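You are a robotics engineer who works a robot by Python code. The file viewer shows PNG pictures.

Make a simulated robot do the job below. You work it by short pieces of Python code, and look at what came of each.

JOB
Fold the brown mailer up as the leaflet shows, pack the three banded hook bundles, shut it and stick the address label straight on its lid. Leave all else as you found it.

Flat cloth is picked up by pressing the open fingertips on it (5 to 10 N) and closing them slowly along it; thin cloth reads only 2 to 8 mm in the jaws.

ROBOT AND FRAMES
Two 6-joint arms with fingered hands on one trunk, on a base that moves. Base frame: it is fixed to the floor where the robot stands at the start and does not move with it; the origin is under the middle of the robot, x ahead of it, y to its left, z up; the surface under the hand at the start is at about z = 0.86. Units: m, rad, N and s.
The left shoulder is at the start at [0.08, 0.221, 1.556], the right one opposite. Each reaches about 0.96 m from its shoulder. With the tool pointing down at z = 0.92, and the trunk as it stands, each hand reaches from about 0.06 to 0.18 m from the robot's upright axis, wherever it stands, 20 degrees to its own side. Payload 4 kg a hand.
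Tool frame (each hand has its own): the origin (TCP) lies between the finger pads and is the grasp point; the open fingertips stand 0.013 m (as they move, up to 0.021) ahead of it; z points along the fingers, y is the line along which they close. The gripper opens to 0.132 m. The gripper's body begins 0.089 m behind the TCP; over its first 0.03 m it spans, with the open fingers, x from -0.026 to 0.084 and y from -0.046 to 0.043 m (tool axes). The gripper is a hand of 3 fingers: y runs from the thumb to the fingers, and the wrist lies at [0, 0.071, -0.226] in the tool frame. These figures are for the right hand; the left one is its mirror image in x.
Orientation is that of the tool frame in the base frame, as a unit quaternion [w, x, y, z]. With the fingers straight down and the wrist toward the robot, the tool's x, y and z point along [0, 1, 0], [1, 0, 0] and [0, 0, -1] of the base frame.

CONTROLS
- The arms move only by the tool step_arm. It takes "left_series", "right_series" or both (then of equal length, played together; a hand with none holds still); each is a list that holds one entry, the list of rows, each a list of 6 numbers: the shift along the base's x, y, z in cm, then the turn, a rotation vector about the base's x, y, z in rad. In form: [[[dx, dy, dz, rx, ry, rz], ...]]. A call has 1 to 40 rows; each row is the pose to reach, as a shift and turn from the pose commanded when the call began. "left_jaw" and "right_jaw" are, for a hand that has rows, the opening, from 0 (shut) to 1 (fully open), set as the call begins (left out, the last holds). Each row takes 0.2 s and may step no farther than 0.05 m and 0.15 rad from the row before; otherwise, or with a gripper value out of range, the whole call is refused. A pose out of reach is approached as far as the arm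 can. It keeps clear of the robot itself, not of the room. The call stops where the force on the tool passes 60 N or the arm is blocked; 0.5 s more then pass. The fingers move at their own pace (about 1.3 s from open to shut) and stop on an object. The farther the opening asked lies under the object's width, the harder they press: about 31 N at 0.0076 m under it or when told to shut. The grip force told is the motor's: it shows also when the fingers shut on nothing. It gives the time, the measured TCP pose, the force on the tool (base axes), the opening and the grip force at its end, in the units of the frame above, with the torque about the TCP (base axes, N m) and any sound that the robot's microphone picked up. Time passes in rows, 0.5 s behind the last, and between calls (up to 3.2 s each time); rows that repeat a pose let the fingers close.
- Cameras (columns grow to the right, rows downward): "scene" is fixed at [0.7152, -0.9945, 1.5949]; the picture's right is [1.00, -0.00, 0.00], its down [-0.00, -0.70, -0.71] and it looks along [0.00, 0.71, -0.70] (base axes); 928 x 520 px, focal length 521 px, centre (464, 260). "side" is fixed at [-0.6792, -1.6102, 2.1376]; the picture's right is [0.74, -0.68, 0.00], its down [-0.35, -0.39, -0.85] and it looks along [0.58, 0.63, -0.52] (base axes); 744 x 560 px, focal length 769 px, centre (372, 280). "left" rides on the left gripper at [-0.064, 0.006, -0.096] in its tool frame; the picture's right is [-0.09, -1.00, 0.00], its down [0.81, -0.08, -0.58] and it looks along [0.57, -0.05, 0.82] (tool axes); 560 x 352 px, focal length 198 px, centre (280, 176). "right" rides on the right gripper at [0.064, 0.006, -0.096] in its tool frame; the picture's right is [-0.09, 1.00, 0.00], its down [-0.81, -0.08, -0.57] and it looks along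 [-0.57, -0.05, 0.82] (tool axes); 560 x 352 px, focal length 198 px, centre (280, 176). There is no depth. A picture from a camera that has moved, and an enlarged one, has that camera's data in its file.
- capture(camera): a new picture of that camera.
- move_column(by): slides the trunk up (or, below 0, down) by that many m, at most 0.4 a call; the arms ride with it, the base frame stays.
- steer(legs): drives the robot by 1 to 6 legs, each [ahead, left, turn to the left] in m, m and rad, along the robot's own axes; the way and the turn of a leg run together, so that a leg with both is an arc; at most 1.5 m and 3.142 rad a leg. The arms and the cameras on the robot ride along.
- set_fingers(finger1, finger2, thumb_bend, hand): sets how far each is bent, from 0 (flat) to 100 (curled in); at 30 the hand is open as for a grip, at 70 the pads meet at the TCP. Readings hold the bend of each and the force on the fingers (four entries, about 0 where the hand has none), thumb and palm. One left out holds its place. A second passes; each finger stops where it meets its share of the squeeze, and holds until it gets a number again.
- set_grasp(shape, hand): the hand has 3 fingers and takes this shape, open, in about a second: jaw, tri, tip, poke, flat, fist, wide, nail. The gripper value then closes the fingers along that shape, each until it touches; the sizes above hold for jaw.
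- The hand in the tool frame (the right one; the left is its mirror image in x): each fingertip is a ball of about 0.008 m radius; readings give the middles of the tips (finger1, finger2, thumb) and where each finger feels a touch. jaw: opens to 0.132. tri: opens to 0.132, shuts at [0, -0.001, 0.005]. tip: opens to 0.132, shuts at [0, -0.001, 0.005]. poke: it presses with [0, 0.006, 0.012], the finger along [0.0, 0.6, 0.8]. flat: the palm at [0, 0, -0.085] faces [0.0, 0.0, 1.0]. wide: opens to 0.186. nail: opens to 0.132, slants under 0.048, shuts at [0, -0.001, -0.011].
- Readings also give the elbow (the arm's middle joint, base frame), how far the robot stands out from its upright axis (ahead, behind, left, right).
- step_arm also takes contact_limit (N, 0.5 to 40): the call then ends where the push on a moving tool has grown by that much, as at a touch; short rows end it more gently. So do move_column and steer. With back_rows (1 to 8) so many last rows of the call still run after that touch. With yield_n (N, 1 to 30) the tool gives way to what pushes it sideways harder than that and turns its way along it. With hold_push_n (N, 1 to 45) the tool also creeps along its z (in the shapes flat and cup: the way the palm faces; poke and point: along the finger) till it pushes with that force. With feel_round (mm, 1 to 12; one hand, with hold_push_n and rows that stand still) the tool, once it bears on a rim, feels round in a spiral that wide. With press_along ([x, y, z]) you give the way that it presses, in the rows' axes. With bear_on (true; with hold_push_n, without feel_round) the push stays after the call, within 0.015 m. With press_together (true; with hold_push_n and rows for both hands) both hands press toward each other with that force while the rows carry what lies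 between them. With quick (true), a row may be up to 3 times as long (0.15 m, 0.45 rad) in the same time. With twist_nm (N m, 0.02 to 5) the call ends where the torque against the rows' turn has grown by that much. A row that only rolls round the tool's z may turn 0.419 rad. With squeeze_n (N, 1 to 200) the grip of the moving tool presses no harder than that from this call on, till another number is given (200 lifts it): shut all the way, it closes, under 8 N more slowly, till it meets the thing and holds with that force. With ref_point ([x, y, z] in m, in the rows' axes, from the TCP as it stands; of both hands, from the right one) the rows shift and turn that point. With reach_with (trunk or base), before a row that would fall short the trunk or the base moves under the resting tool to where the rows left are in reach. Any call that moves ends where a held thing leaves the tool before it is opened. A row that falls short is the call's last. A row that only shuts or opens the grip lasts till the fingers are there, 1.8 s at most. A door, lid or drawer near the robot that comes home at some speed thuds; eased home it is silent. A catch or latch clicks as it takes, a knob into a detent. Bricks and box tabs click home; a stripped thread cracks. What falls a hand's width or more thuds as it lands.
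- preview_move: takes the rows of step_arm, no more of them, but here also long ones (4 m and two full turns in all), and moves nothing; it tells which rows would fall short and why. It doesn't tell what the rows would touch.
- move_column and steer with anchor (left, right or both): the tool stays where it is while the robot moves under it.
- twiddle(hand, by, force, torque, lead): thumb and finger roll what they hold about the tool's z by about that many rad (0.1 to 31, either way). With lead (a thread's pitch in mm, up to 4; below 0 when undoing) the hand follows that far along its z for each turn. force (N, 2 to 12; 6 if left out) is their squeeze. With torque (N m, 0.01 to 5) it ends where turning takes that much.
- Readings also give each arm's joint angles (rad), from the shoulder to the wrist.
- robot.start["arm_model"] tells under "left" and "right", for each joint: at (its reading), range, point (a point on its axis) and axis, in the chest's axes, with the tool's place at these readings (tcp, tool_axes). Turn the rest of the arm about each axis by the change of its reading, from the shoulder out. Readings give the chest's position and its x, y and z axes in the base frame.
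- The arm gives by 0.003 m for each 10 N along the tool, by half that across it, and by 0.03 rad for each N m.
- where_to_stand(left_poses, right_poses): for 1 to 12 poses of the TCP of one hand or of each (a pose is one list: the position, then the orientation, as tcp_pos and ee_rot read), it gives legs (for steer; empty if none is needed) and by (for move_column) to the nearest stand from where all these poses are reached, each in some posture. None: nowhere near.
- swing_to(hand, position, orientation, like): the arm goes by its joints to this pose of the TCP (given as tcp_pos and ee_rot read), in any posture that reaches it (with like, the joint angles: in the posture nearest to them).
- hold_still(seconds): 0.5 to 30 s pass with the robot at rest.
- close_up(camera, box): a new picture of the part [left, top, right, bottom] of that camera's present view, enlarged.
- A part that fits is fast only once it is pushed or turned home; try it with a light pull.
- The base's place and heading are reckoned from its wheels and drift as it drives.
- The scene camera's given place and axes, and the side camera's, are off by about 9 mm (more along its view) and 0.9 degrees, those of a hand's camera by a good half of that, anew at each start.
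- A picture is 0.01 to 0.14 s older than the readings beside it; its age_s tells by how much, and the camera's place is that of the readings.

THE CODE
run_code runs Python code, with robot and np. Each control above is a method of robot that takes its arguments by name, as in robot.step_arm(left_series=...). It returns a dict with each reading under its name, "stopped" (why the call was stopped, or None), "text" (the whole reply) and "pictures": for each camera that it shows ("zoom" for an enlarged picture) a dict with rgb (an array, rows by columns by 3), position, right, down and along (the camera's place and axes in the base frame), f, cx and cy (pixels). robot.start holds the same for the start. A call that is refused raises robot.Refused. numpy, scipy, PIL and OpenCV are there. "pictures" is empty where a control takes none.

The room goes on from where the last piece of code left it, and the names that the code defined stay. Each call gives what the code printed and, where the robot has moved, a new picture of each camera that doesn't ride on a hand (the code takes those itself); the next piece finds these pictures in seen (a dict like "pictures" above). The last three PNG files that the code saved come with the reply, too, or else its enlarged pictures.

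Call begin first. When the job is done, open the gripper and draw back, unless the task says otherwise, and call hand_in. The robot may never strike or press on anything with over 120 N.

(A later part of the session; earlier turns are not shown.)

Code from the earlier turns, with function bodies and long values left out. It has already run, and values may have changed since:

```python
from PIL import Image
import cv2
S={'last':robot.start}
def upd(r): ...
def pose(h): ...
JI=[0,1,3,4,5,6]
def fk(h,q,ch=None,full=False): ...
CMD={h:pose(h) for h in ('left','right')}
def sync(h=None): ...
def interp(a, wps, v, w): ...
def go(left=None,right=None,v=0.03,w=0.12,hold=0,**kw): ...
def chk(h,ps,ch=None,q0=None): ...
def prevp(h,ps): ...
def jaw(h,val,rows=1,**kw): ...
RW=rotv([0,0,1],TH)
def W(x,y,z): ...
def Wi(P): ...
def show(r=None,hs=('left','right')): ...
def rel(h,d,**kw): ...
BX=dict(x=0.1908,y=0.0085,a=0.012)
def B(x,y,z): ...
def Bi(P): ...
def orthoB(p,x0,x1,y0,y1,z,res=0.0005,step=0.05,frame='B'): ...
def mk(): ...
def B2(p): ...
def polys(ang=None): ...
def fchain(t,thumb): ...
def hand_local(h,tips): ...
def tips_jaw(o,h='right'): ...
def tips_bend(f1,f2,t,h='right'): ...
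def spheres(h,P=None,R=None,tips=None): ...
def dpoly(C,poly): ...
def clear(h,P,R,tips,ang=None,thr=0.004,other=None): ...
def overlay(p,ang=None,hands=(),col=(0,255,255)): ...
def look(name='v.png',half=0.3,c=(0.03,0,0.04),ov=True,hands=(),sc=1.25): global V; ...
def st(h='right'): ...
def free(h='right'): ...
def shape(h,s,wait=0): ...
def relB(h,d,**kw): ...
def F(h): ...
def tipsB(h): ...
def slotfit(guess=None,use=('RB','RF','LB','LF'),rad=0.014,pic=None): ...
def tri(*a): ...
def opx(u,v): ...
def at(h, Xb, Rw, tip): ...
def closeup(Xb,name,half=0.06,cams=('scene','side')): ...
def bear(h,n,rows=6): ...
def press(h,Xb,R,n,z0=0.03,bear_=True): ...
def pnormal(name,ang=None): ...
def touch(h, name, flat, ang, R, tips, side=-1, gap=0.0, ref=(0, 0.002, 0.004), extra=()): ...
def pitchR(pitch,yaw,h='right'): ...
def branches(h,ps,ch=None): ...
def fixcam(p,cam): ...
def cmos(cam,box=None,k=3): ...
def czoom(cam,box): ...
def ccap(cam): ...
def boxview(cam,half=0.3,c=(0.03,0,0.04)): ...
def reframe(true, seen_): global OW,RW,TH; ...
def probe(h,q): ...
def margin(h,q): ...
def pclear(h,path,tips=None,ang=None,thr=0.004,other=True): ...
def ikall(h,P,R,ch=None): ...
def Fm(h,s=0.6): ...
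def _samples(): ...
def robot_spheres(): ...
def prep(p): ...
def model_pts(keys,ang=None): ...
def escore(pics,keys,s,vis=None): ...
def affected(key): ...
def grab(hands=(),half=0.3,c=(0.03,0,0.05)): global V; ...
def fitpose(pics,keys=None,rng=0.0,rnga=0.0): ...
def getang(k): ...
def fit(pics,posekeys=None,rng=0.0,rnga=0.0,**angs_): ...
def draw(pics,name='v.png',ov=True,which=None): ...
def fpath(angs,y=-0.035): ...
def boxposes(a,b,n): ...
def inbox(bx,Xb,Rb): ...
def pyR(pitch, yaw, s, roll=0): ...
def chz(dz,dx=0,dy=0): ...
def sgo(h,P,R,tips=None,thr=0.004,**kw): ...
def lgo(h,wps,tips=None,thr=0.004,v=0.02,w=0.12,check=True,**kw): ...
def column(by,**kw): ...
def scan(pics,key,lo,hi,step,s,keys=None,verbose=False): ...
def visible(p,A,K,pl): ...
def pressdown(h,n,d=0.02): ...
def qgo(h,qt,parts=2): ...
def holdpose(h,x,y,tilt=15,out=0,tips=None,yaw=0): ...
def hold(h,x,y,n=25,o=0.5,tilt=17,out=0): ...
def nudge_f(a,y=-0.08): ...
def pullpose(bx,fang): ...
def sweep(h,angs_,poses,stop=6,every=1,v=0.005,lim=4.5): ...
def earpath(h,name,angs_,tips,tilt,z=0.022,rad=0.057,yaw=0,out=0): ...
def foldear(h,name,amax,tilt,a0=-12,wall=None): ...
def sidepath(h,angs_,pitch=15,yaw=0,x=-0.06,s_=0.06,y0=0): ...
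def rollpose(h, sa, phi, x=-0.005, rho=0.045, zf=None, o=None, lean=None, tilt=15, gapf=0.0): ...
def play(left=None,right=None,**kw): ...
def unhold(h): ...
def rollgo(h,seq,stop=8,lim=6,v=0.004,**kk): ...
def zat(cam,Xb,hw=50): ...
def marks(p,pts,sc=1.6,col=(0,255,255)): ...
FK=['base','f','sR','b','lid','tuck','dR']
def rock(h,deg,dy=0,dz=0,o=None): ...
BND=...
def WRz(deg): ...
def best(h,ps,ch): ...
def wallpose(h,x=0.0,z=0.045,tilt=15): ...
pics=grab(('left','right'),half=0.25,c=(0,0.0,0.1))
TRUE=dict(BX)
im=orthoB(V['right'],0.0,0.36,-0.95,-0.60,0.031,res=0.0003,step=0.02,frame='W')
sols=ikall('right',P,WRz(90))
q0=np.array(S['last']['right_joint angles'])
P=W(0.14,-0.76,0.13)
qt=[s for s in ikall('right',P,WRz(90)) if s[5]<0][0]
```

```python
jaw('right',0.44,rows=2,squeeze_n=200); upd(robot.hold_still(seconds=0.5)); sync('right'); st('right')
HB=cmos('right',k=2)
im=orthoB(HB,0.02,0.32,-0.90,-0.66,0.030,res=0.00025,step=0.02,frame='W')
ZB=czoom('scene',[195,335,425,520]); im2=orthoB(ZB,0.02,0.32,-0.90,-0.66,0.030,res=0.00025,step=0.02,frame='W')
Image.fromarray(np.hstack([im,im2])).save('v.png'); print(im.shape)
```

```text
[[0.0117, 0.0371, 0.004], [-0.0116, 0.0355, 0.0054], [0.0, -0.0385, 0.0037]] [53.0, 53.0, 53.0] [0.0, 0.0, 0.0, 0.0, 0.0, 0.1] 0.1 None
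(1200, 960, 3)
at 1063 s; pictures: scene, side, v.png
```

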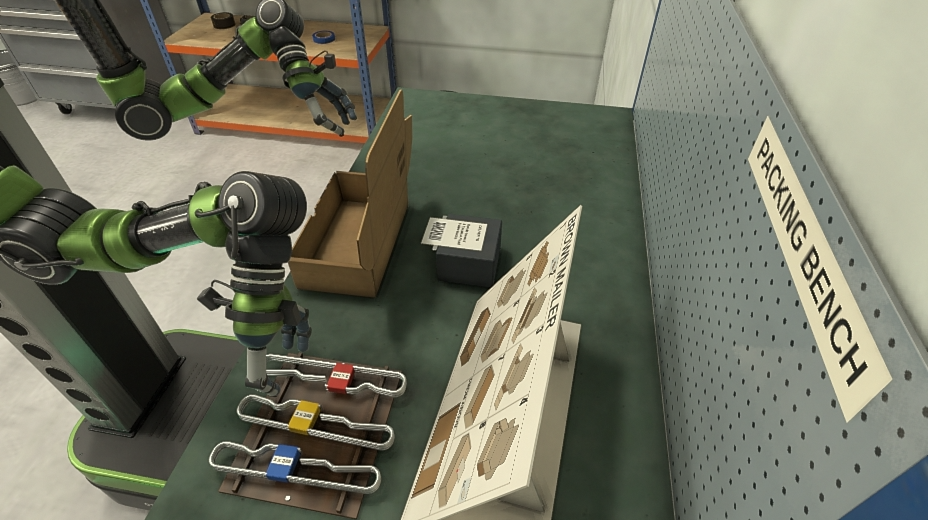

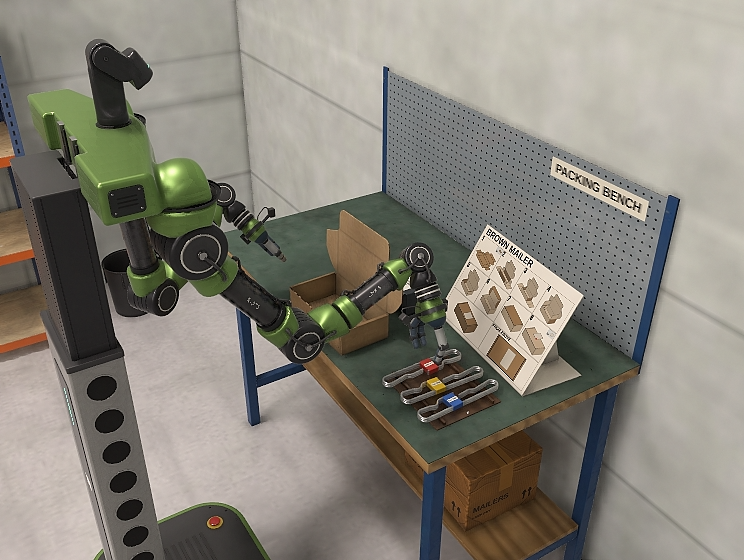

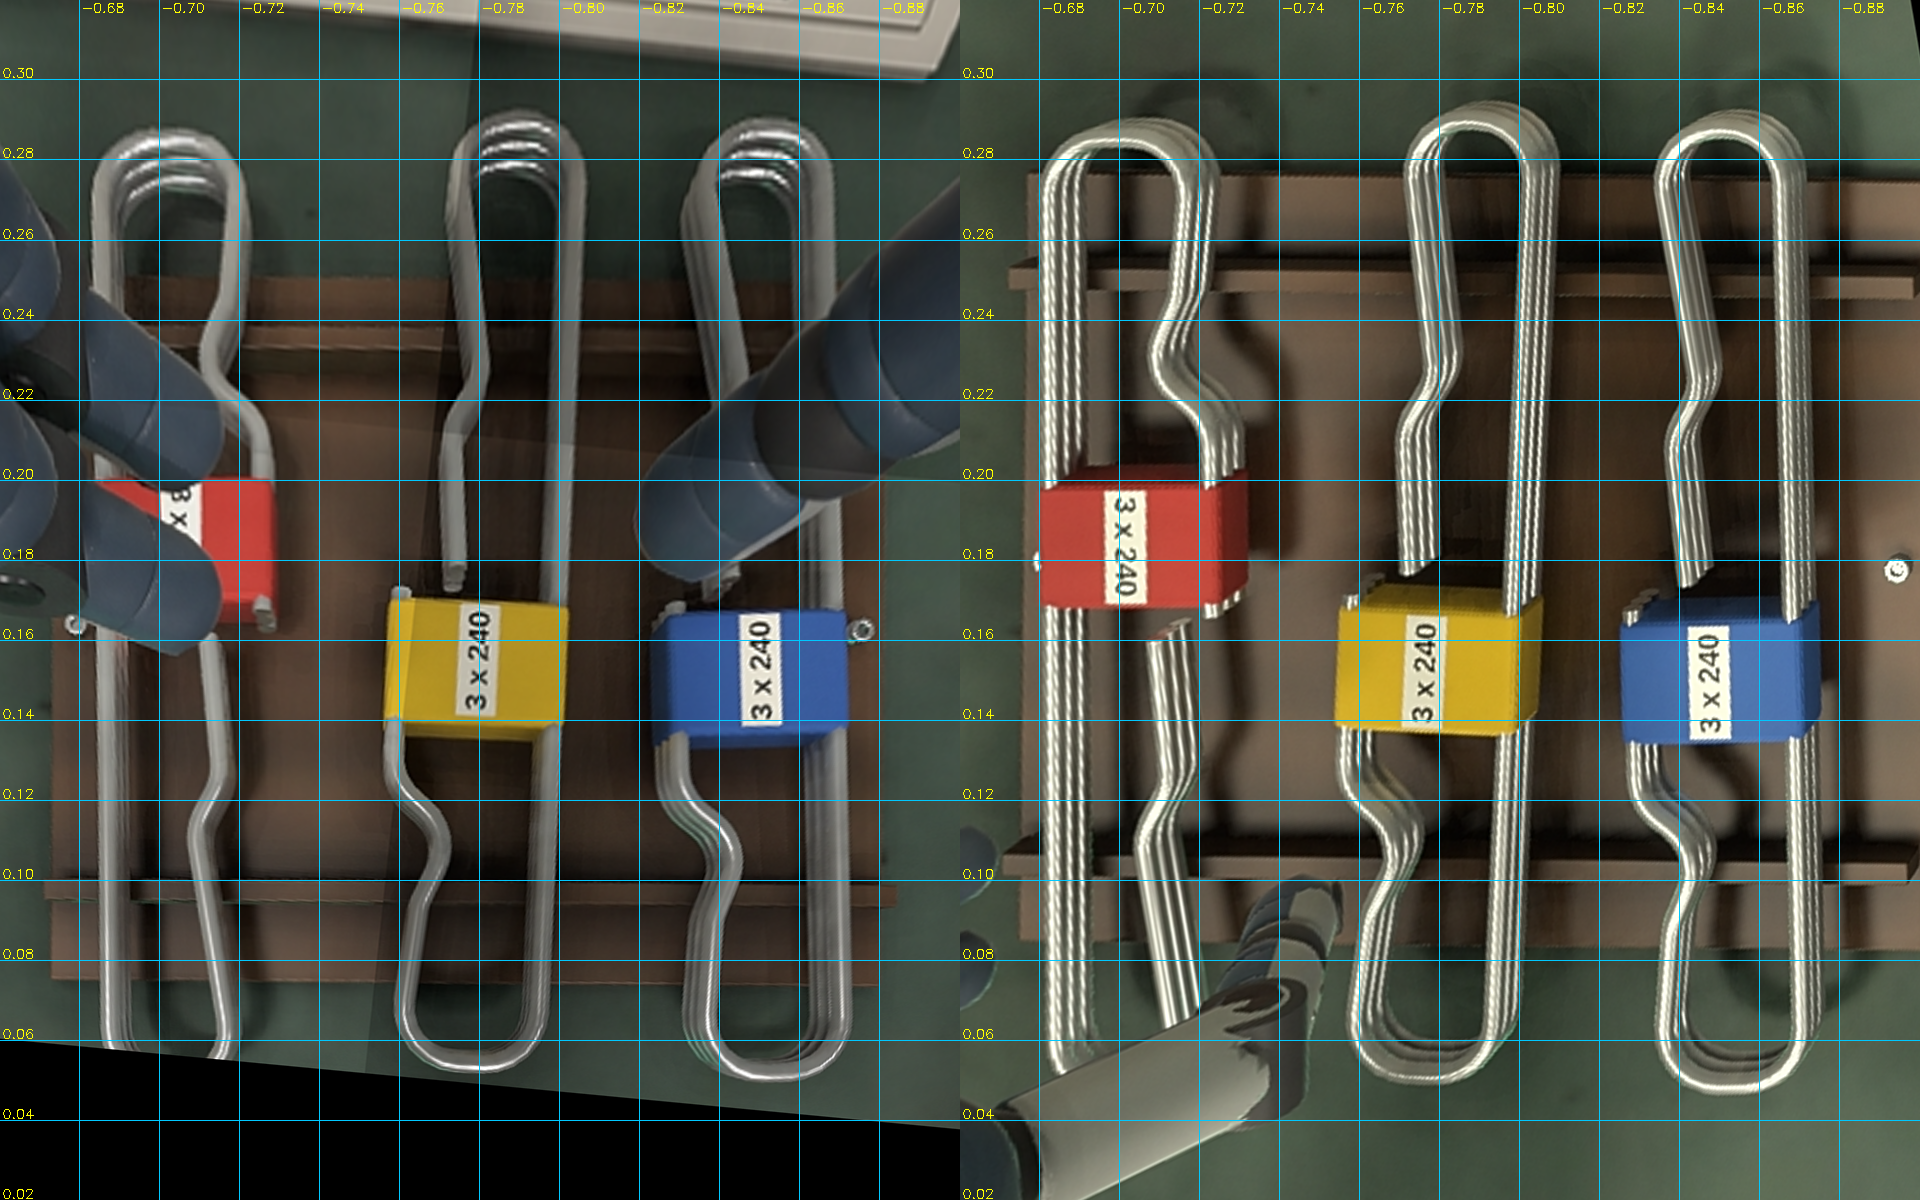

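```python
BND={'red':dict(x=0.1847,y=-0.7040,a=0.011,off=-0.0177),'yellow':dict(x=0.1537,y=-0.778,a=-0.045,off=0.0177),'blue':dict(x=0.1515,y=-0.849,a=0.02,off=0.0177)}
def bpose(k,z):
    b=BND[k]; R=WRz(90+np.degrees(b['a'])); return W(b['x'],b['y'],z)+RW@np.array([np.cos(b['a']),np.sin(b['a']),0])*0.002*np.sign(b['off']),R
def settle(h):
    upd(robot.hold_still(seconds=0.5)); sync(h)
def precise(h,P,R,**kw):
    go(**{h:(P,R)},quiet=True,**kw); settle(h); e=P-pose(h)[0]
    if np.linalg.norm(e)>0.0012: go(**{h:(P,R)},quiet=True,v=0.003,hold=1); settle(h)
    print('at',Wi(pose(h)[0]),'err',((P-pose(h)[0])@RW*1000).round(1))
P,R=bpose('red',0.065); lgo('right',[(P+[0,0,0.04],R)],quiet=True); precise('right',P,R,v=0.015)
P,R=bpose('red',0.029); r=go(right=(P,R),v=0.005,contact_limit=4)
a=cmos('right',k=2); b=czoom('scene',[250,300,430,420])
Image.fromarray(np.hstack([cv2.resize(np.asarray(a['rgb']).astype('uint8'),(827,520)),np.asarray(b['rgb']).astype('uint8')])).save('v.png')
```

```text
at [ 0.1826 -0.7036  0.0653] err [ 0.1 -0.4 -0.3]
right pW [ 0.1814 -0.7021  0.0302] y [-0.01  1.   -0.01] z [ 0.   -0.01 -1.  ] FW [0.2 0.  0.7] op 0.0571 g 0.0
at 1069 s; pictures: scene, side, v.png
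```

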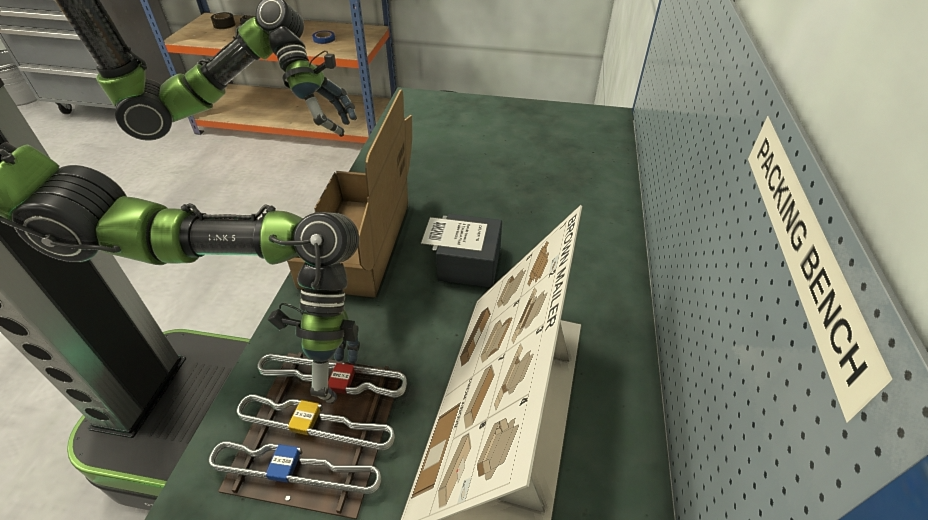

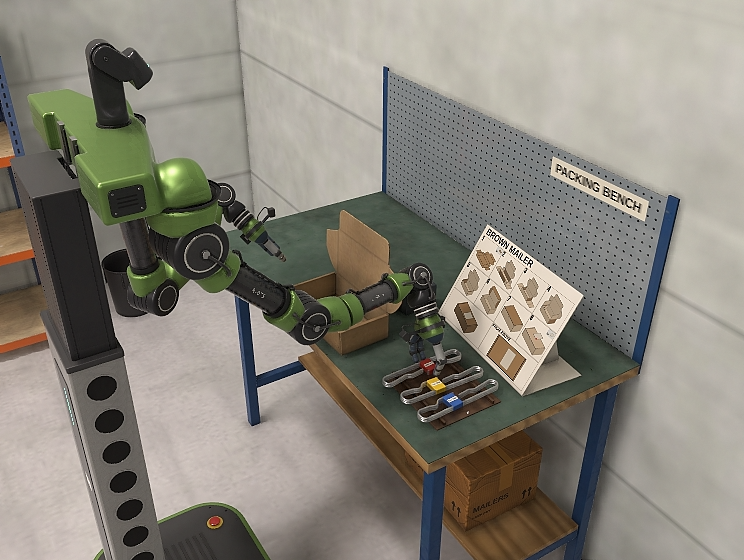

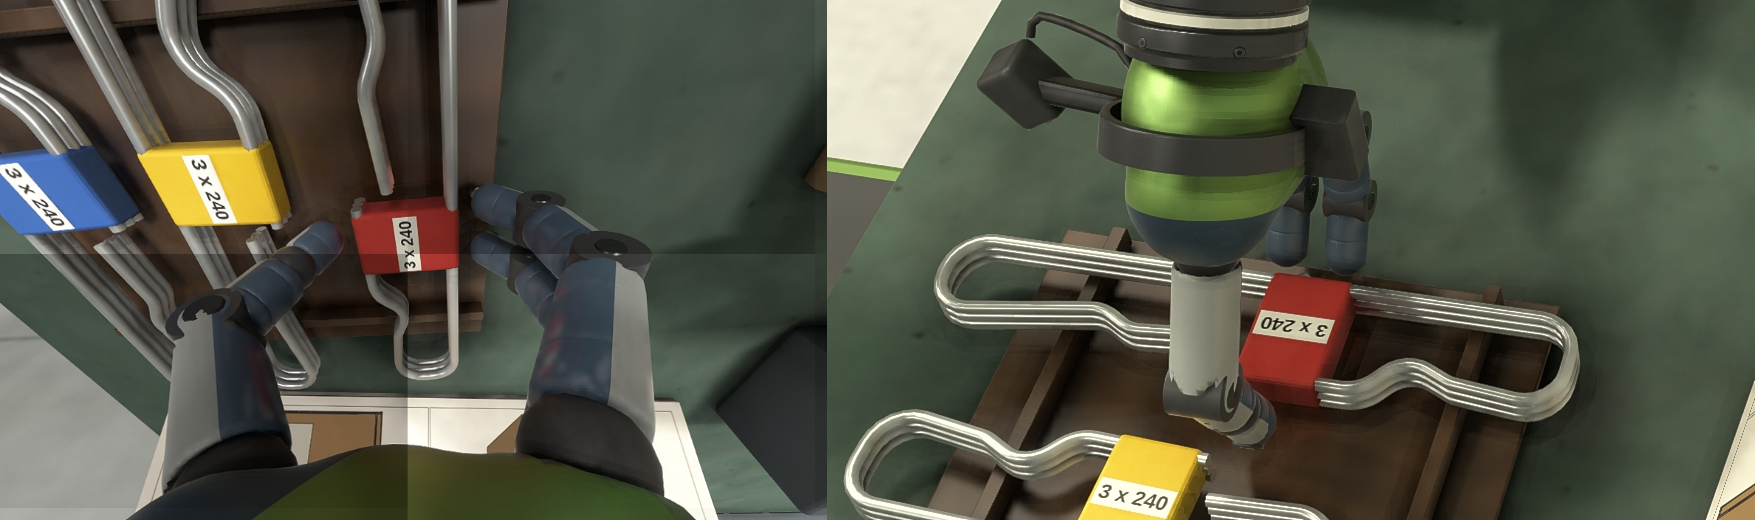

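```python
rel('right',[0.003,-0.0015,-0.0015],v=0.002,hold=1)
jaw('right',0.0,rows=3,squeeze_n=25); st('right'); show(hs=['right'])
r=rel('right',[0,0,0.02],v=0.004); r=upd(robot.hold_still(seconds=0.8)); print(r['right_mean force'],r['right_ft_torque']); st('right')
a=cmos('right',k=2); b=czoom('side',[365,325,515,440])
Image.fromarray(np.hstack([cv2.resize(np.asarray(a['rgb']).astype('uint8'),(891,560)),np.asarray(b['rgb']).astype('uint8')])).save('v.png')
```

```text
right pW [ 0.1849 -0.7046  0.0282] y [-0.01  1.   -0.01] z [ 0.   -0.01 -1.  ] FW [ 0.1 -0.8  0.2] op 0.0571 g 0.0
[[0.0115, 0.0296, 0.005], [-0.0117, 0.0306, 0.0045], [0.0002, -0.0271, 0.003]] [57.0, 57.0, 58.0] [12.4, 12.0, 0.0, 0.0, 25.0, 0.0] 24.7 [[0.0117, 0.0249, 0.0049], [-0.0115, 0.0246, 0.0043], [0.0003, -0.021, 0.0028]]
right pW [ 0.1852 -0.7048  0.0279] y [-0.01  1.   -0.01] z [ 0.   -0.01 -1.  ] FW [-0.6 -1.3  0.1] op 0.0423 g 24.7
right pW [ 0.1843 -0.7056  0.0482] y [-0.01  1.   -0.01] z [ 0.   -0.01 -1.  ] FW [-0.2 -0.7 -1.3] op 0.0423 g 25.5
[-0.27, -0.11, -2.49] [-0.02, 0.0, 0.01]
[[0.0115, 0.0296, 0.005], [-0.0117, 0.0306, 0.0045], [0.0002, -0.0271, 0.003]] [57.0, 57.0, 58.0] [12.5, 12.1, 0.0, 0.0, 24.7, 0.0] 25.0 [[0.0127, 0.0253, 0.0044], [-0.0107, 0.0254, 0.0038], [-0.0002, -0.0206, 0.0031]]
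at 1074 s; pictures: scene, side, v.png
```

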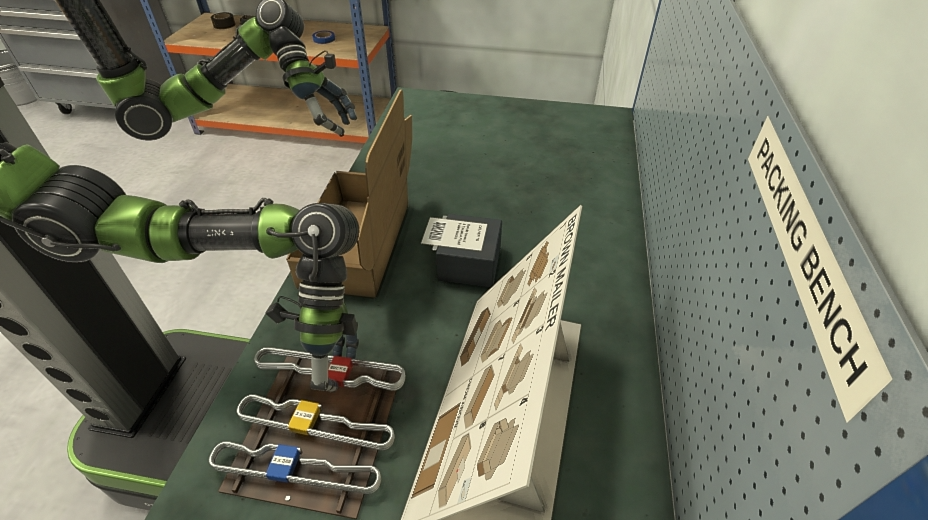

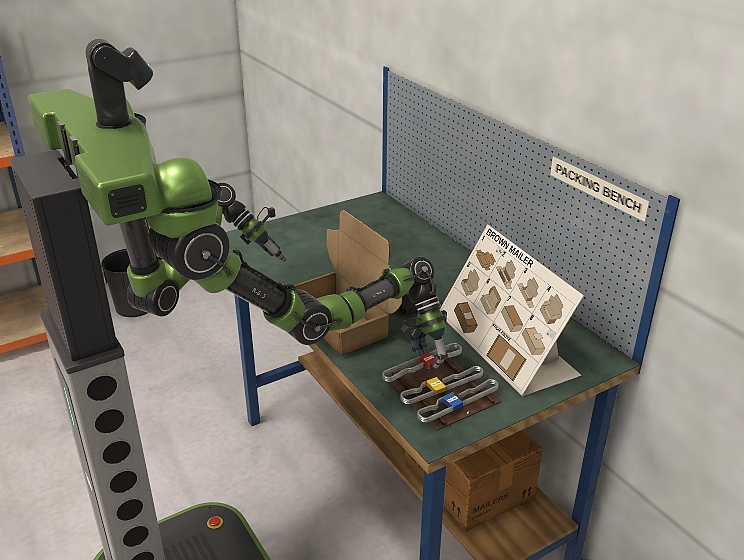

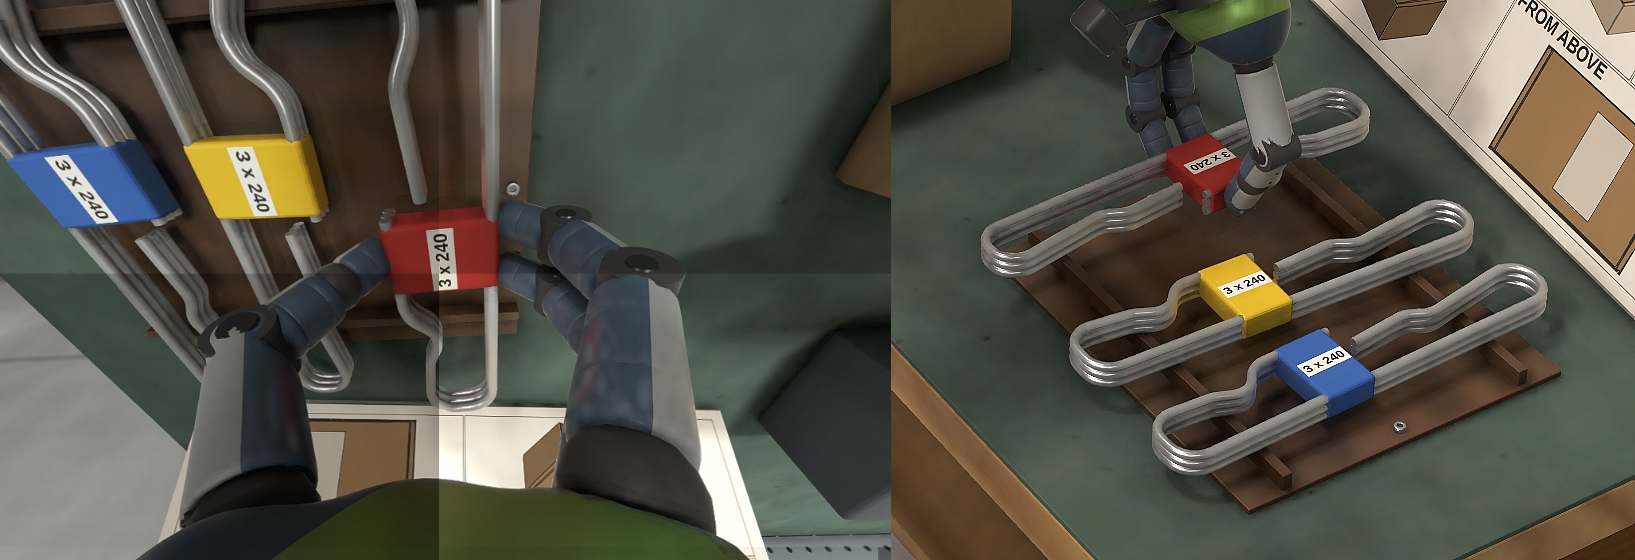

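```python
def bclear(P,R,xc):
    pts_=np.array([[xc+x,y,z] for x in np.linspace(-0.121,0.121,13) for y in(-0.021,0.025) for z in(-0.003,0.014)])@R.T+P
    return min((round(float(dpoly(pts_,p).min()-0.0015)*1000,1),k) for k,p in polys().items() if k!='base')
def carry(xc,tx=0.004,z=0.118):
    Pw=Wi(CMD['right'][0]); a=180+np.degrees(BX['a'])
    wps=[(W(Pw[0],Pw[1],z),None),(W(0.07,-0.70,z),WRz(138)),(W(0.075,-0.55,z),WRz(168)),(B(tx,xc,z),WRz(a))]
    path=interp(CMD['right'],wps,0.014,0.05)
    print(chk('right',path)[1:],min(bclear(*p,xc) for p in path),pclear('right',path,thr=0.01)[:2],len(path))
    return path
path=carry(0.018)
for tx in (0,0.004,0.008): print(tx,clear('right',B(tx,0.018,0.016),WRz(180+np.degrees(BX['a'])),tips_jaw(0.42),None,0.015))
if prevp('right',path):
    r=play(right=path); settle('right'); st('right')
    pics=grab(('right','left'),half=0.25,c=(0,0,0.06)); draw(pics,ov=False)
```

```text
(0.18, []) (24.9, 'qR') [] 49
0 {'base': ('f1c', 0.0), 'b': ('tha', 11.2), 'table': ('f1c', 3.0)}
0.004 {'base': ('f1c', 0.0), 'b': ('tha', 7.2), 'lid': ('tha', 12.0), 'table': ('f1c', 3.0)}
0.008 {'base': ('f1c', 0.0), 'b': ('tha', 3.2), 'lid': ('tha', 8.8), 'table': ('f1c', 3.0)}
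right every row is in reach
right pW [ 0.1007 -0.3535  0.1185] y [-1.   -0.03 -0.01] z [ 0.01  0.   -1.  ] FW [ 0.1  0.8 -2.6] op 0.0413 g 24.8
[[0.0115, 0.0296, 0.005], [-0.012, 0.029, 0.0059], [-0.0005, -0.027, 0.0046]] [57.0, 57.0, 58.0] [12.4, 11.8, 0.0, 0.0, 24.1, 0.0] 25.1 [[0.0122, 0.0243, 0.0038], [-0.0109, 0.0242, 0.0057], [0.0002, -0.0214, 0.0045]]
at 1086 s; pictures: scene, side, v.png
```

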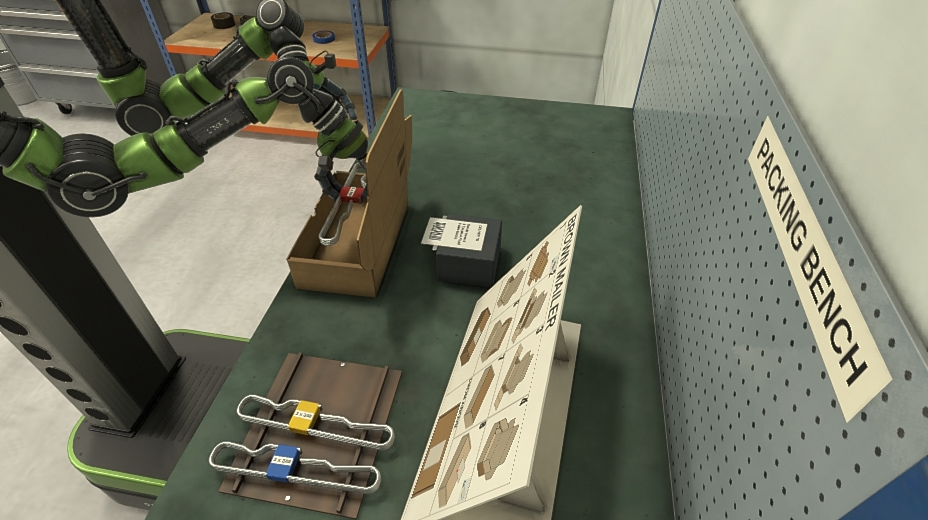

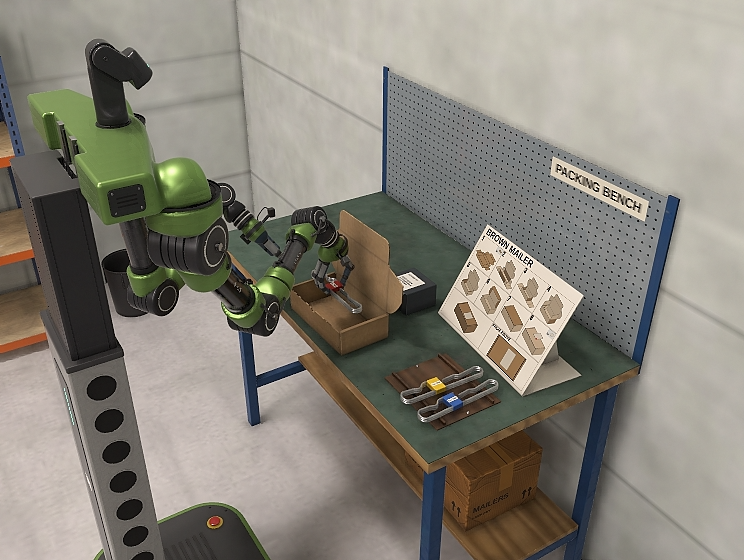

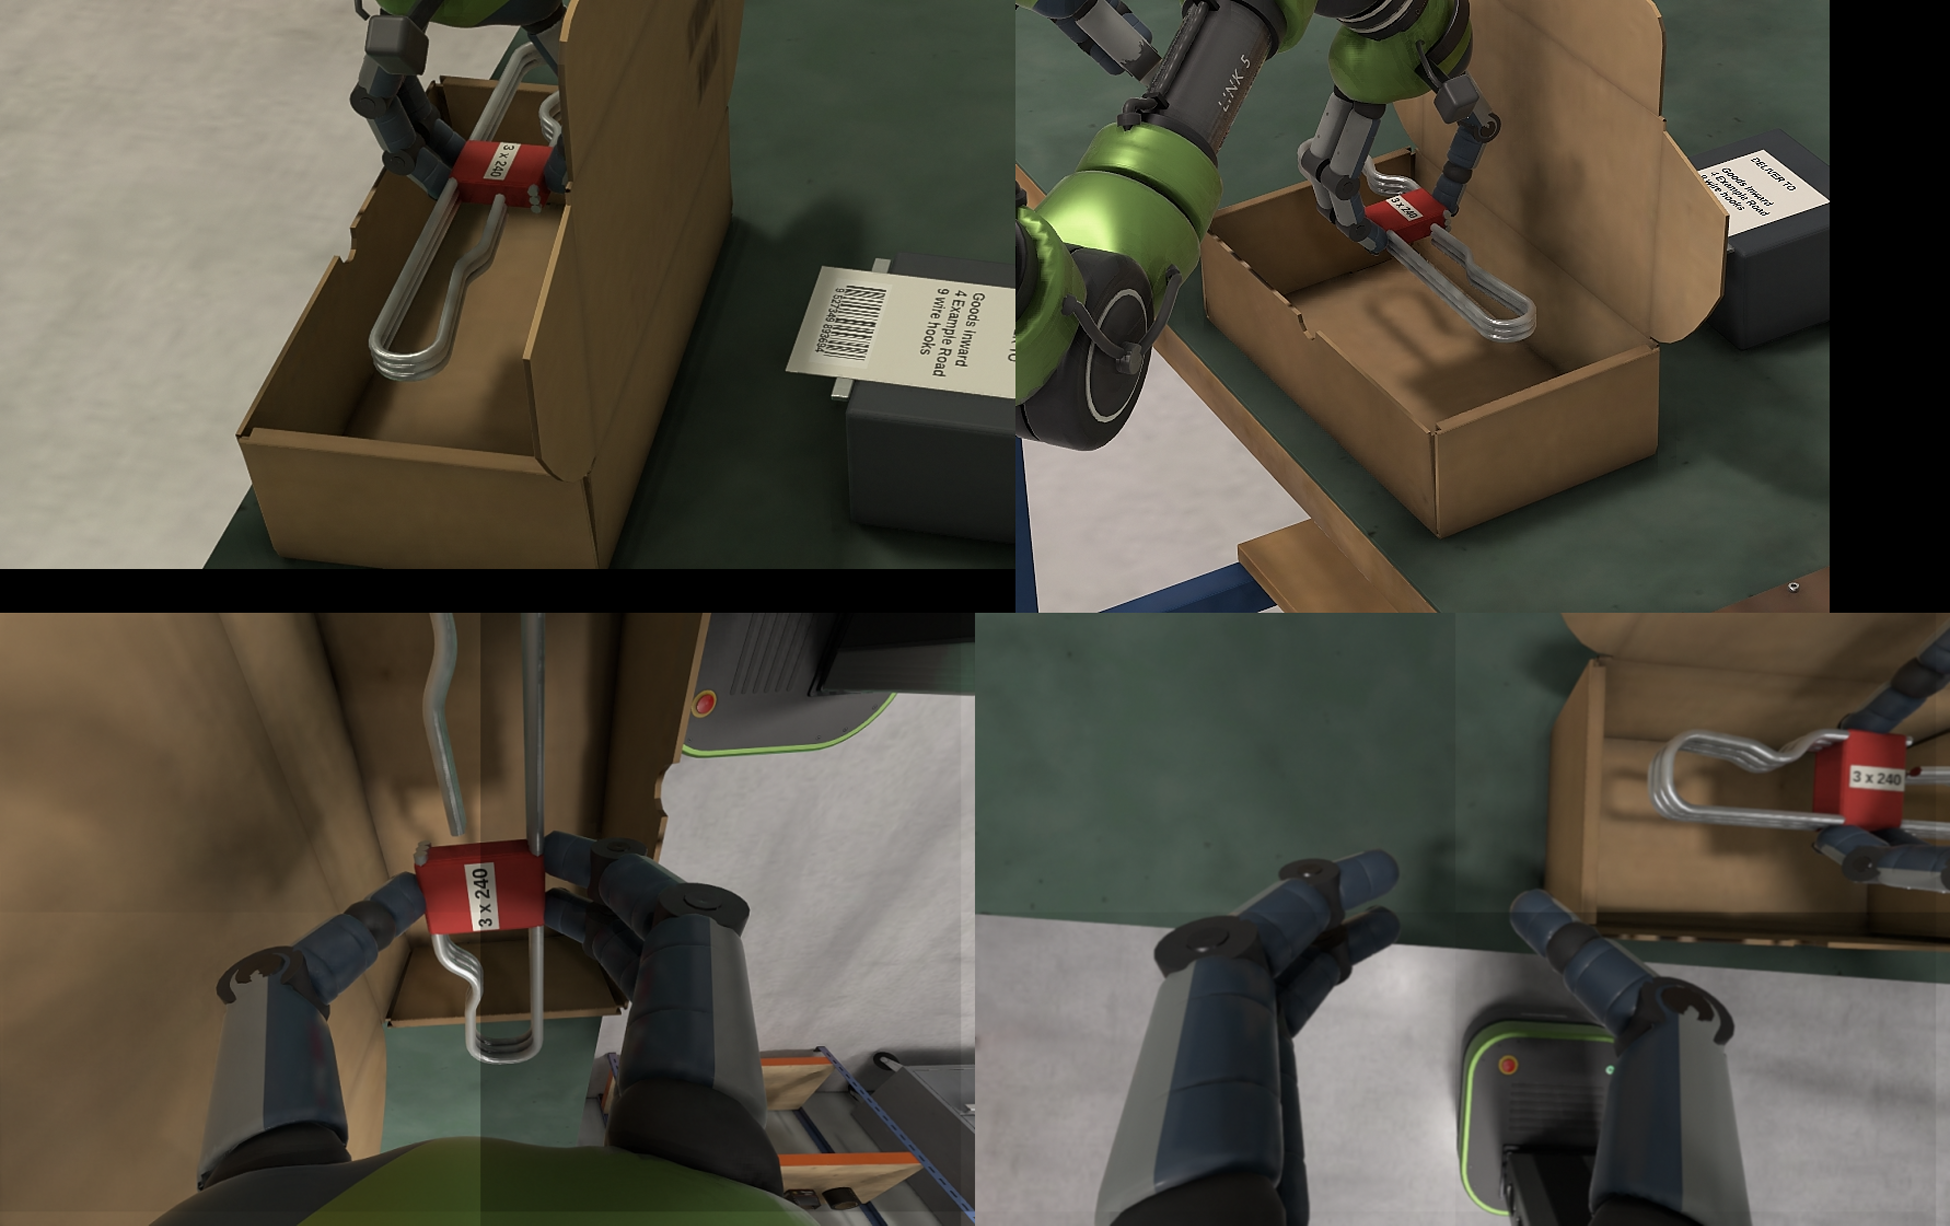

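```python
def orthos(ps,z,name='v.png',res=0.0003,x0=-0.09,x1=0.09,y0=-0.15,y1=0.15):
    ims=[orthoB(p,x0,x1,y0,y1,z,res=res,step=0.02) for p in ps]
    if len(ims)%2 and len(ims)>1: ims.append(ims[0]*0)
    im=np.vstack([np.hstack(ims[i:i+2]) for i in range(0,len(ims),2)])
    if im.shape[1]>1990: im=cv2.resize(im,None,fx=1990/im.shape[1],fy=1990/im.shape[1],interpolation=cv2.INTER_AREA)
    Image.fromarray(im).save(name)
zt=Bi(pose('right')[0])[2]+0.002; print(Bi(pose('right')[0]))
orthos([V['scene'],V['side'],V['right'],V['left']],zt,res=0.00031,x0=-0.05,x1=0.05)
```

```text
[0.0019 0.0186 0.1185]
at 1086 s; pictures: v.png
```

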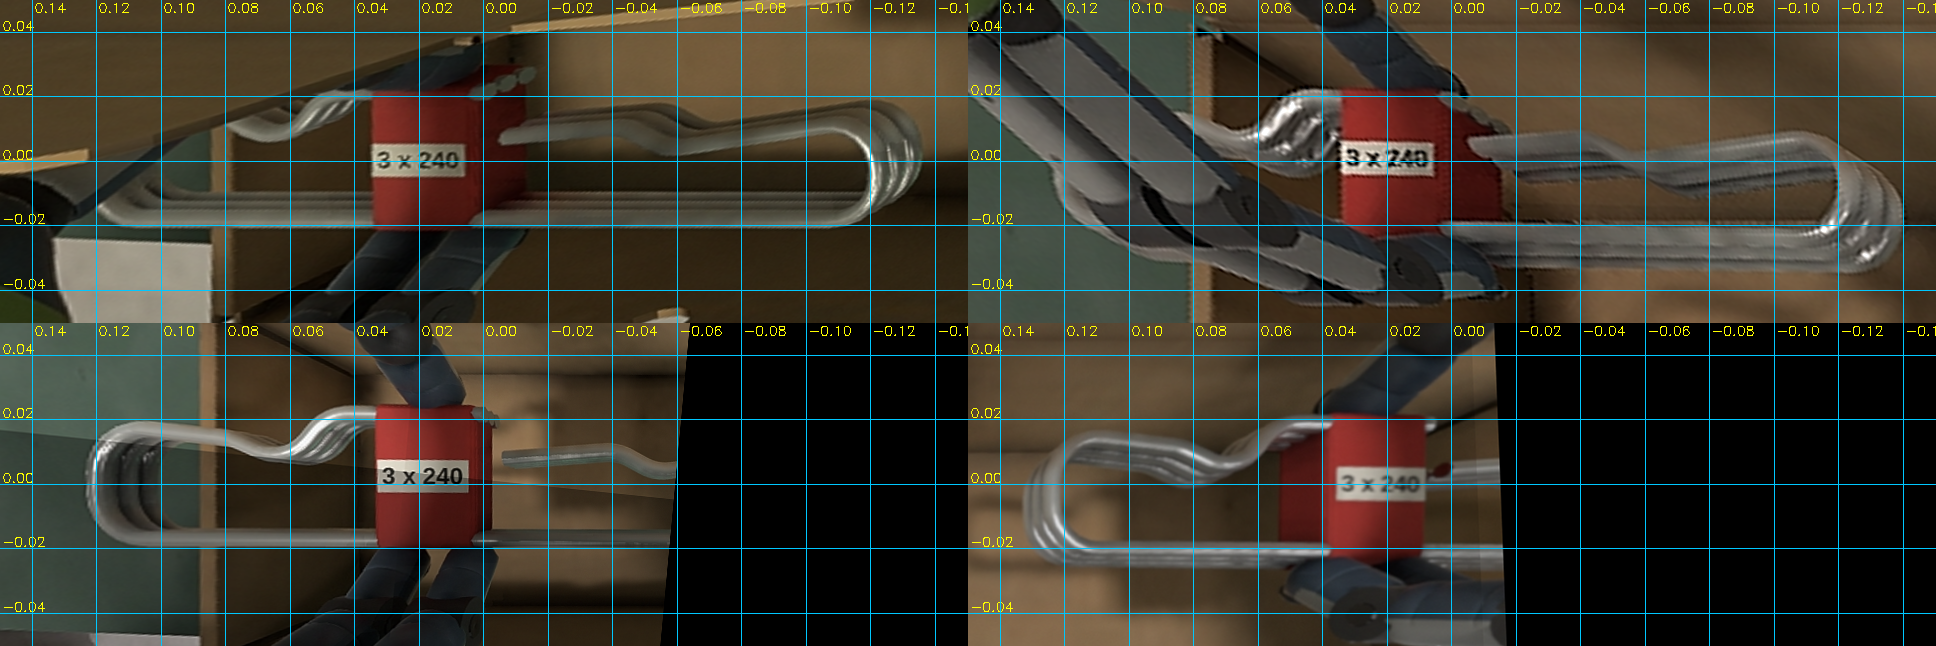

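```python
Rb=CMD['right'][1]
r=go(right=[(B(0.003,0.0167,0.10),Rb),(B(0.003,0.0167,0.03),Rb)],v=0.006,contact_limit=3)
if not r['stopped']:
    settle('right'); print(Bi(pose('right')[0]))
    r=go(right=(B(0.003,0.0167,0.012),Rb),v=0.002,contact_limit=2.5)
r=upd(robot.hold_still(seconds=0.8)); print(r['right_mean force'],Bi(pose('right')[0]))
pics=grab(('right','left'),half=0.25,c=(0,0,0.06)); draw(pics,which=[2,3])
```

```text
right pW [ 0.1032 -0.3546  0.0303] y [-1.   -0.03 -0.01] z [ 0.01  0.   -1.  ] FW [ 0.2  0.1 -1.9] op 0.0416 g 25.1
[0.0041 0.0174 0.0301]
  >> stopped in row 10 (right hand): the force on the tool changed by as much as was asked; the commanded pose now lies on the row's line, as far along as the tool got
STOPPED: stopped in row 10 (right hand): the force on the tool changed by as much as was asked; the commanded pose now lies on the row's line, as far along as the tool got
right pW [ 0.1024 -0.3583  0.0167] y [-1.   -0.03 -0.01] z [ 0.01  0.   -1.  ] FW [-0.5 -0.6 -2.2] op 0.0419 g 24.8
[-0.08, 0.02, -1.87] [0.0031 0.0138 0.0168]
at 1094 s; pictures: scene, side, v.png
```

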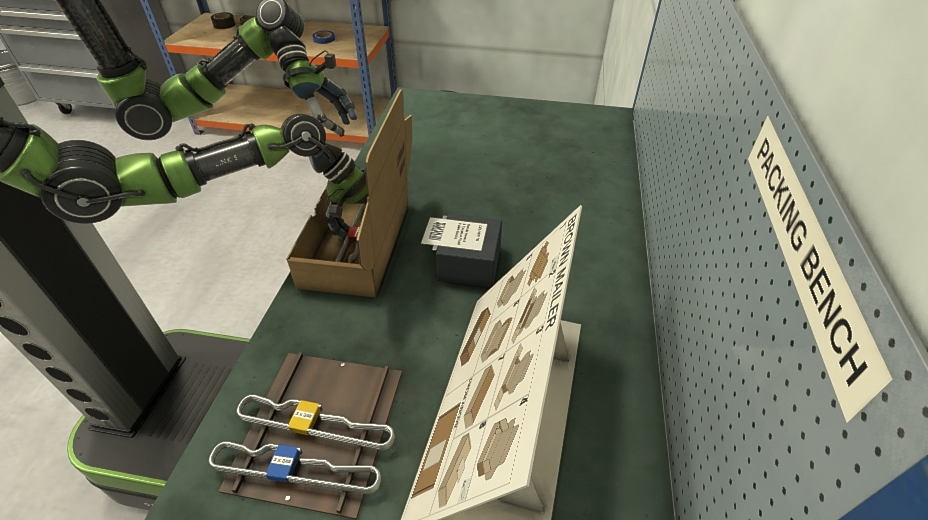

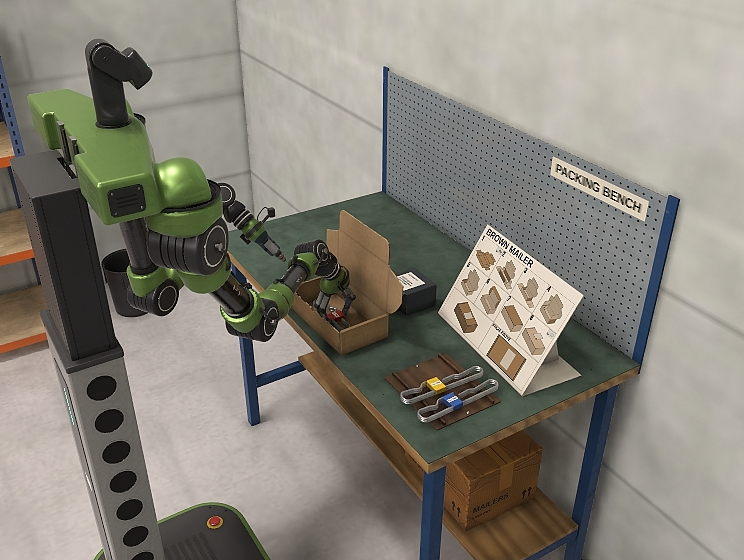

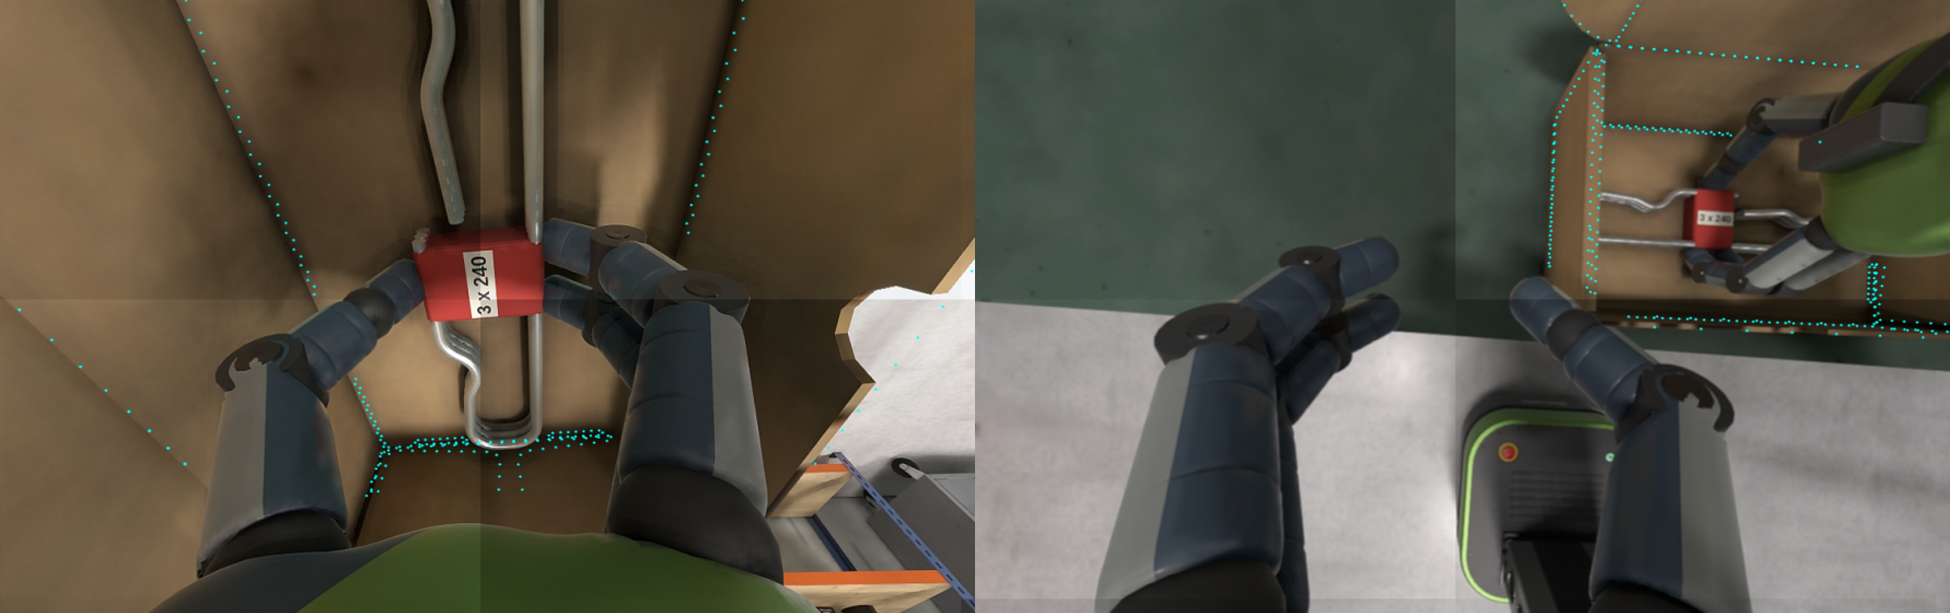

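```python
relB('right',[0,0.003,0.001],v=0.002,hold=2,quiet=True); settle('right'); print(Bi(pose('right')[0]))
relB('right',[0,0.0167-Bi(pose('right')[0])[1],-0.002],v=0.001,hold=2); print(Bi(pose('right')[0]))
jaw('right',0.42,rows=3); st('right'); settle('right')
r=relB('right',[0,0,0.11],v=0.008,contact_limit=4)
r=lgo('right',(B(-0.02,-0.06,0.125),None),quiet=True)
pics=grab(('right',),half=0.25,c=(0,0,0.06)); fit(pics,FK)
orthos([V['scene'],V['right']],0.018,res=0.00031)
```

```text
[0.0021 0.019  0.018 ]
right pW [ 0.1016 -0.3552  0.0173] y [-1.   -0.03 -0.01] z [ 0.01  0.   -1.  ] FW [-1.1 -0.5 -0.9] op 0.0414 g 24.8
[0.0026 0.0168 0.0173]
[[0.0115, 0.038, 0.0044], [-0.0125, 0.0347, 0.0052], [-0.0001, -0.0367, 0.004]] [51.0, 54.0, 53.0] [2.8, 0.7, 0.0, 0.0, 0.0, 0.0] 0.1 [[0.0117, 0.0411, 0.0142], [-0.0109, 0.036, 0.0141], None]
right pW [ 0.1039 -0.3558  0.1257] y [-1.   -0.03 -0.01] z [ 0.01  0.   -1.  ] FW [ 0.5 -0.4  0.9] op 0.0553 g 0.1
{'x': 0.1012, 'y': -0.3723, 'a': 0.0199} {'f': 85.5, 'b': 86.0, 'lid': 1.0, 'eFL': 90, 'eBL': 90, 'sL': 89, 'qL': 90, 'rL': 90, 'eFR': 90, 'eBR': 90, 'sR': 89, 'qR': 90, 'rR': 90}
at 1105 s; pictures: scene, side, v.png
```

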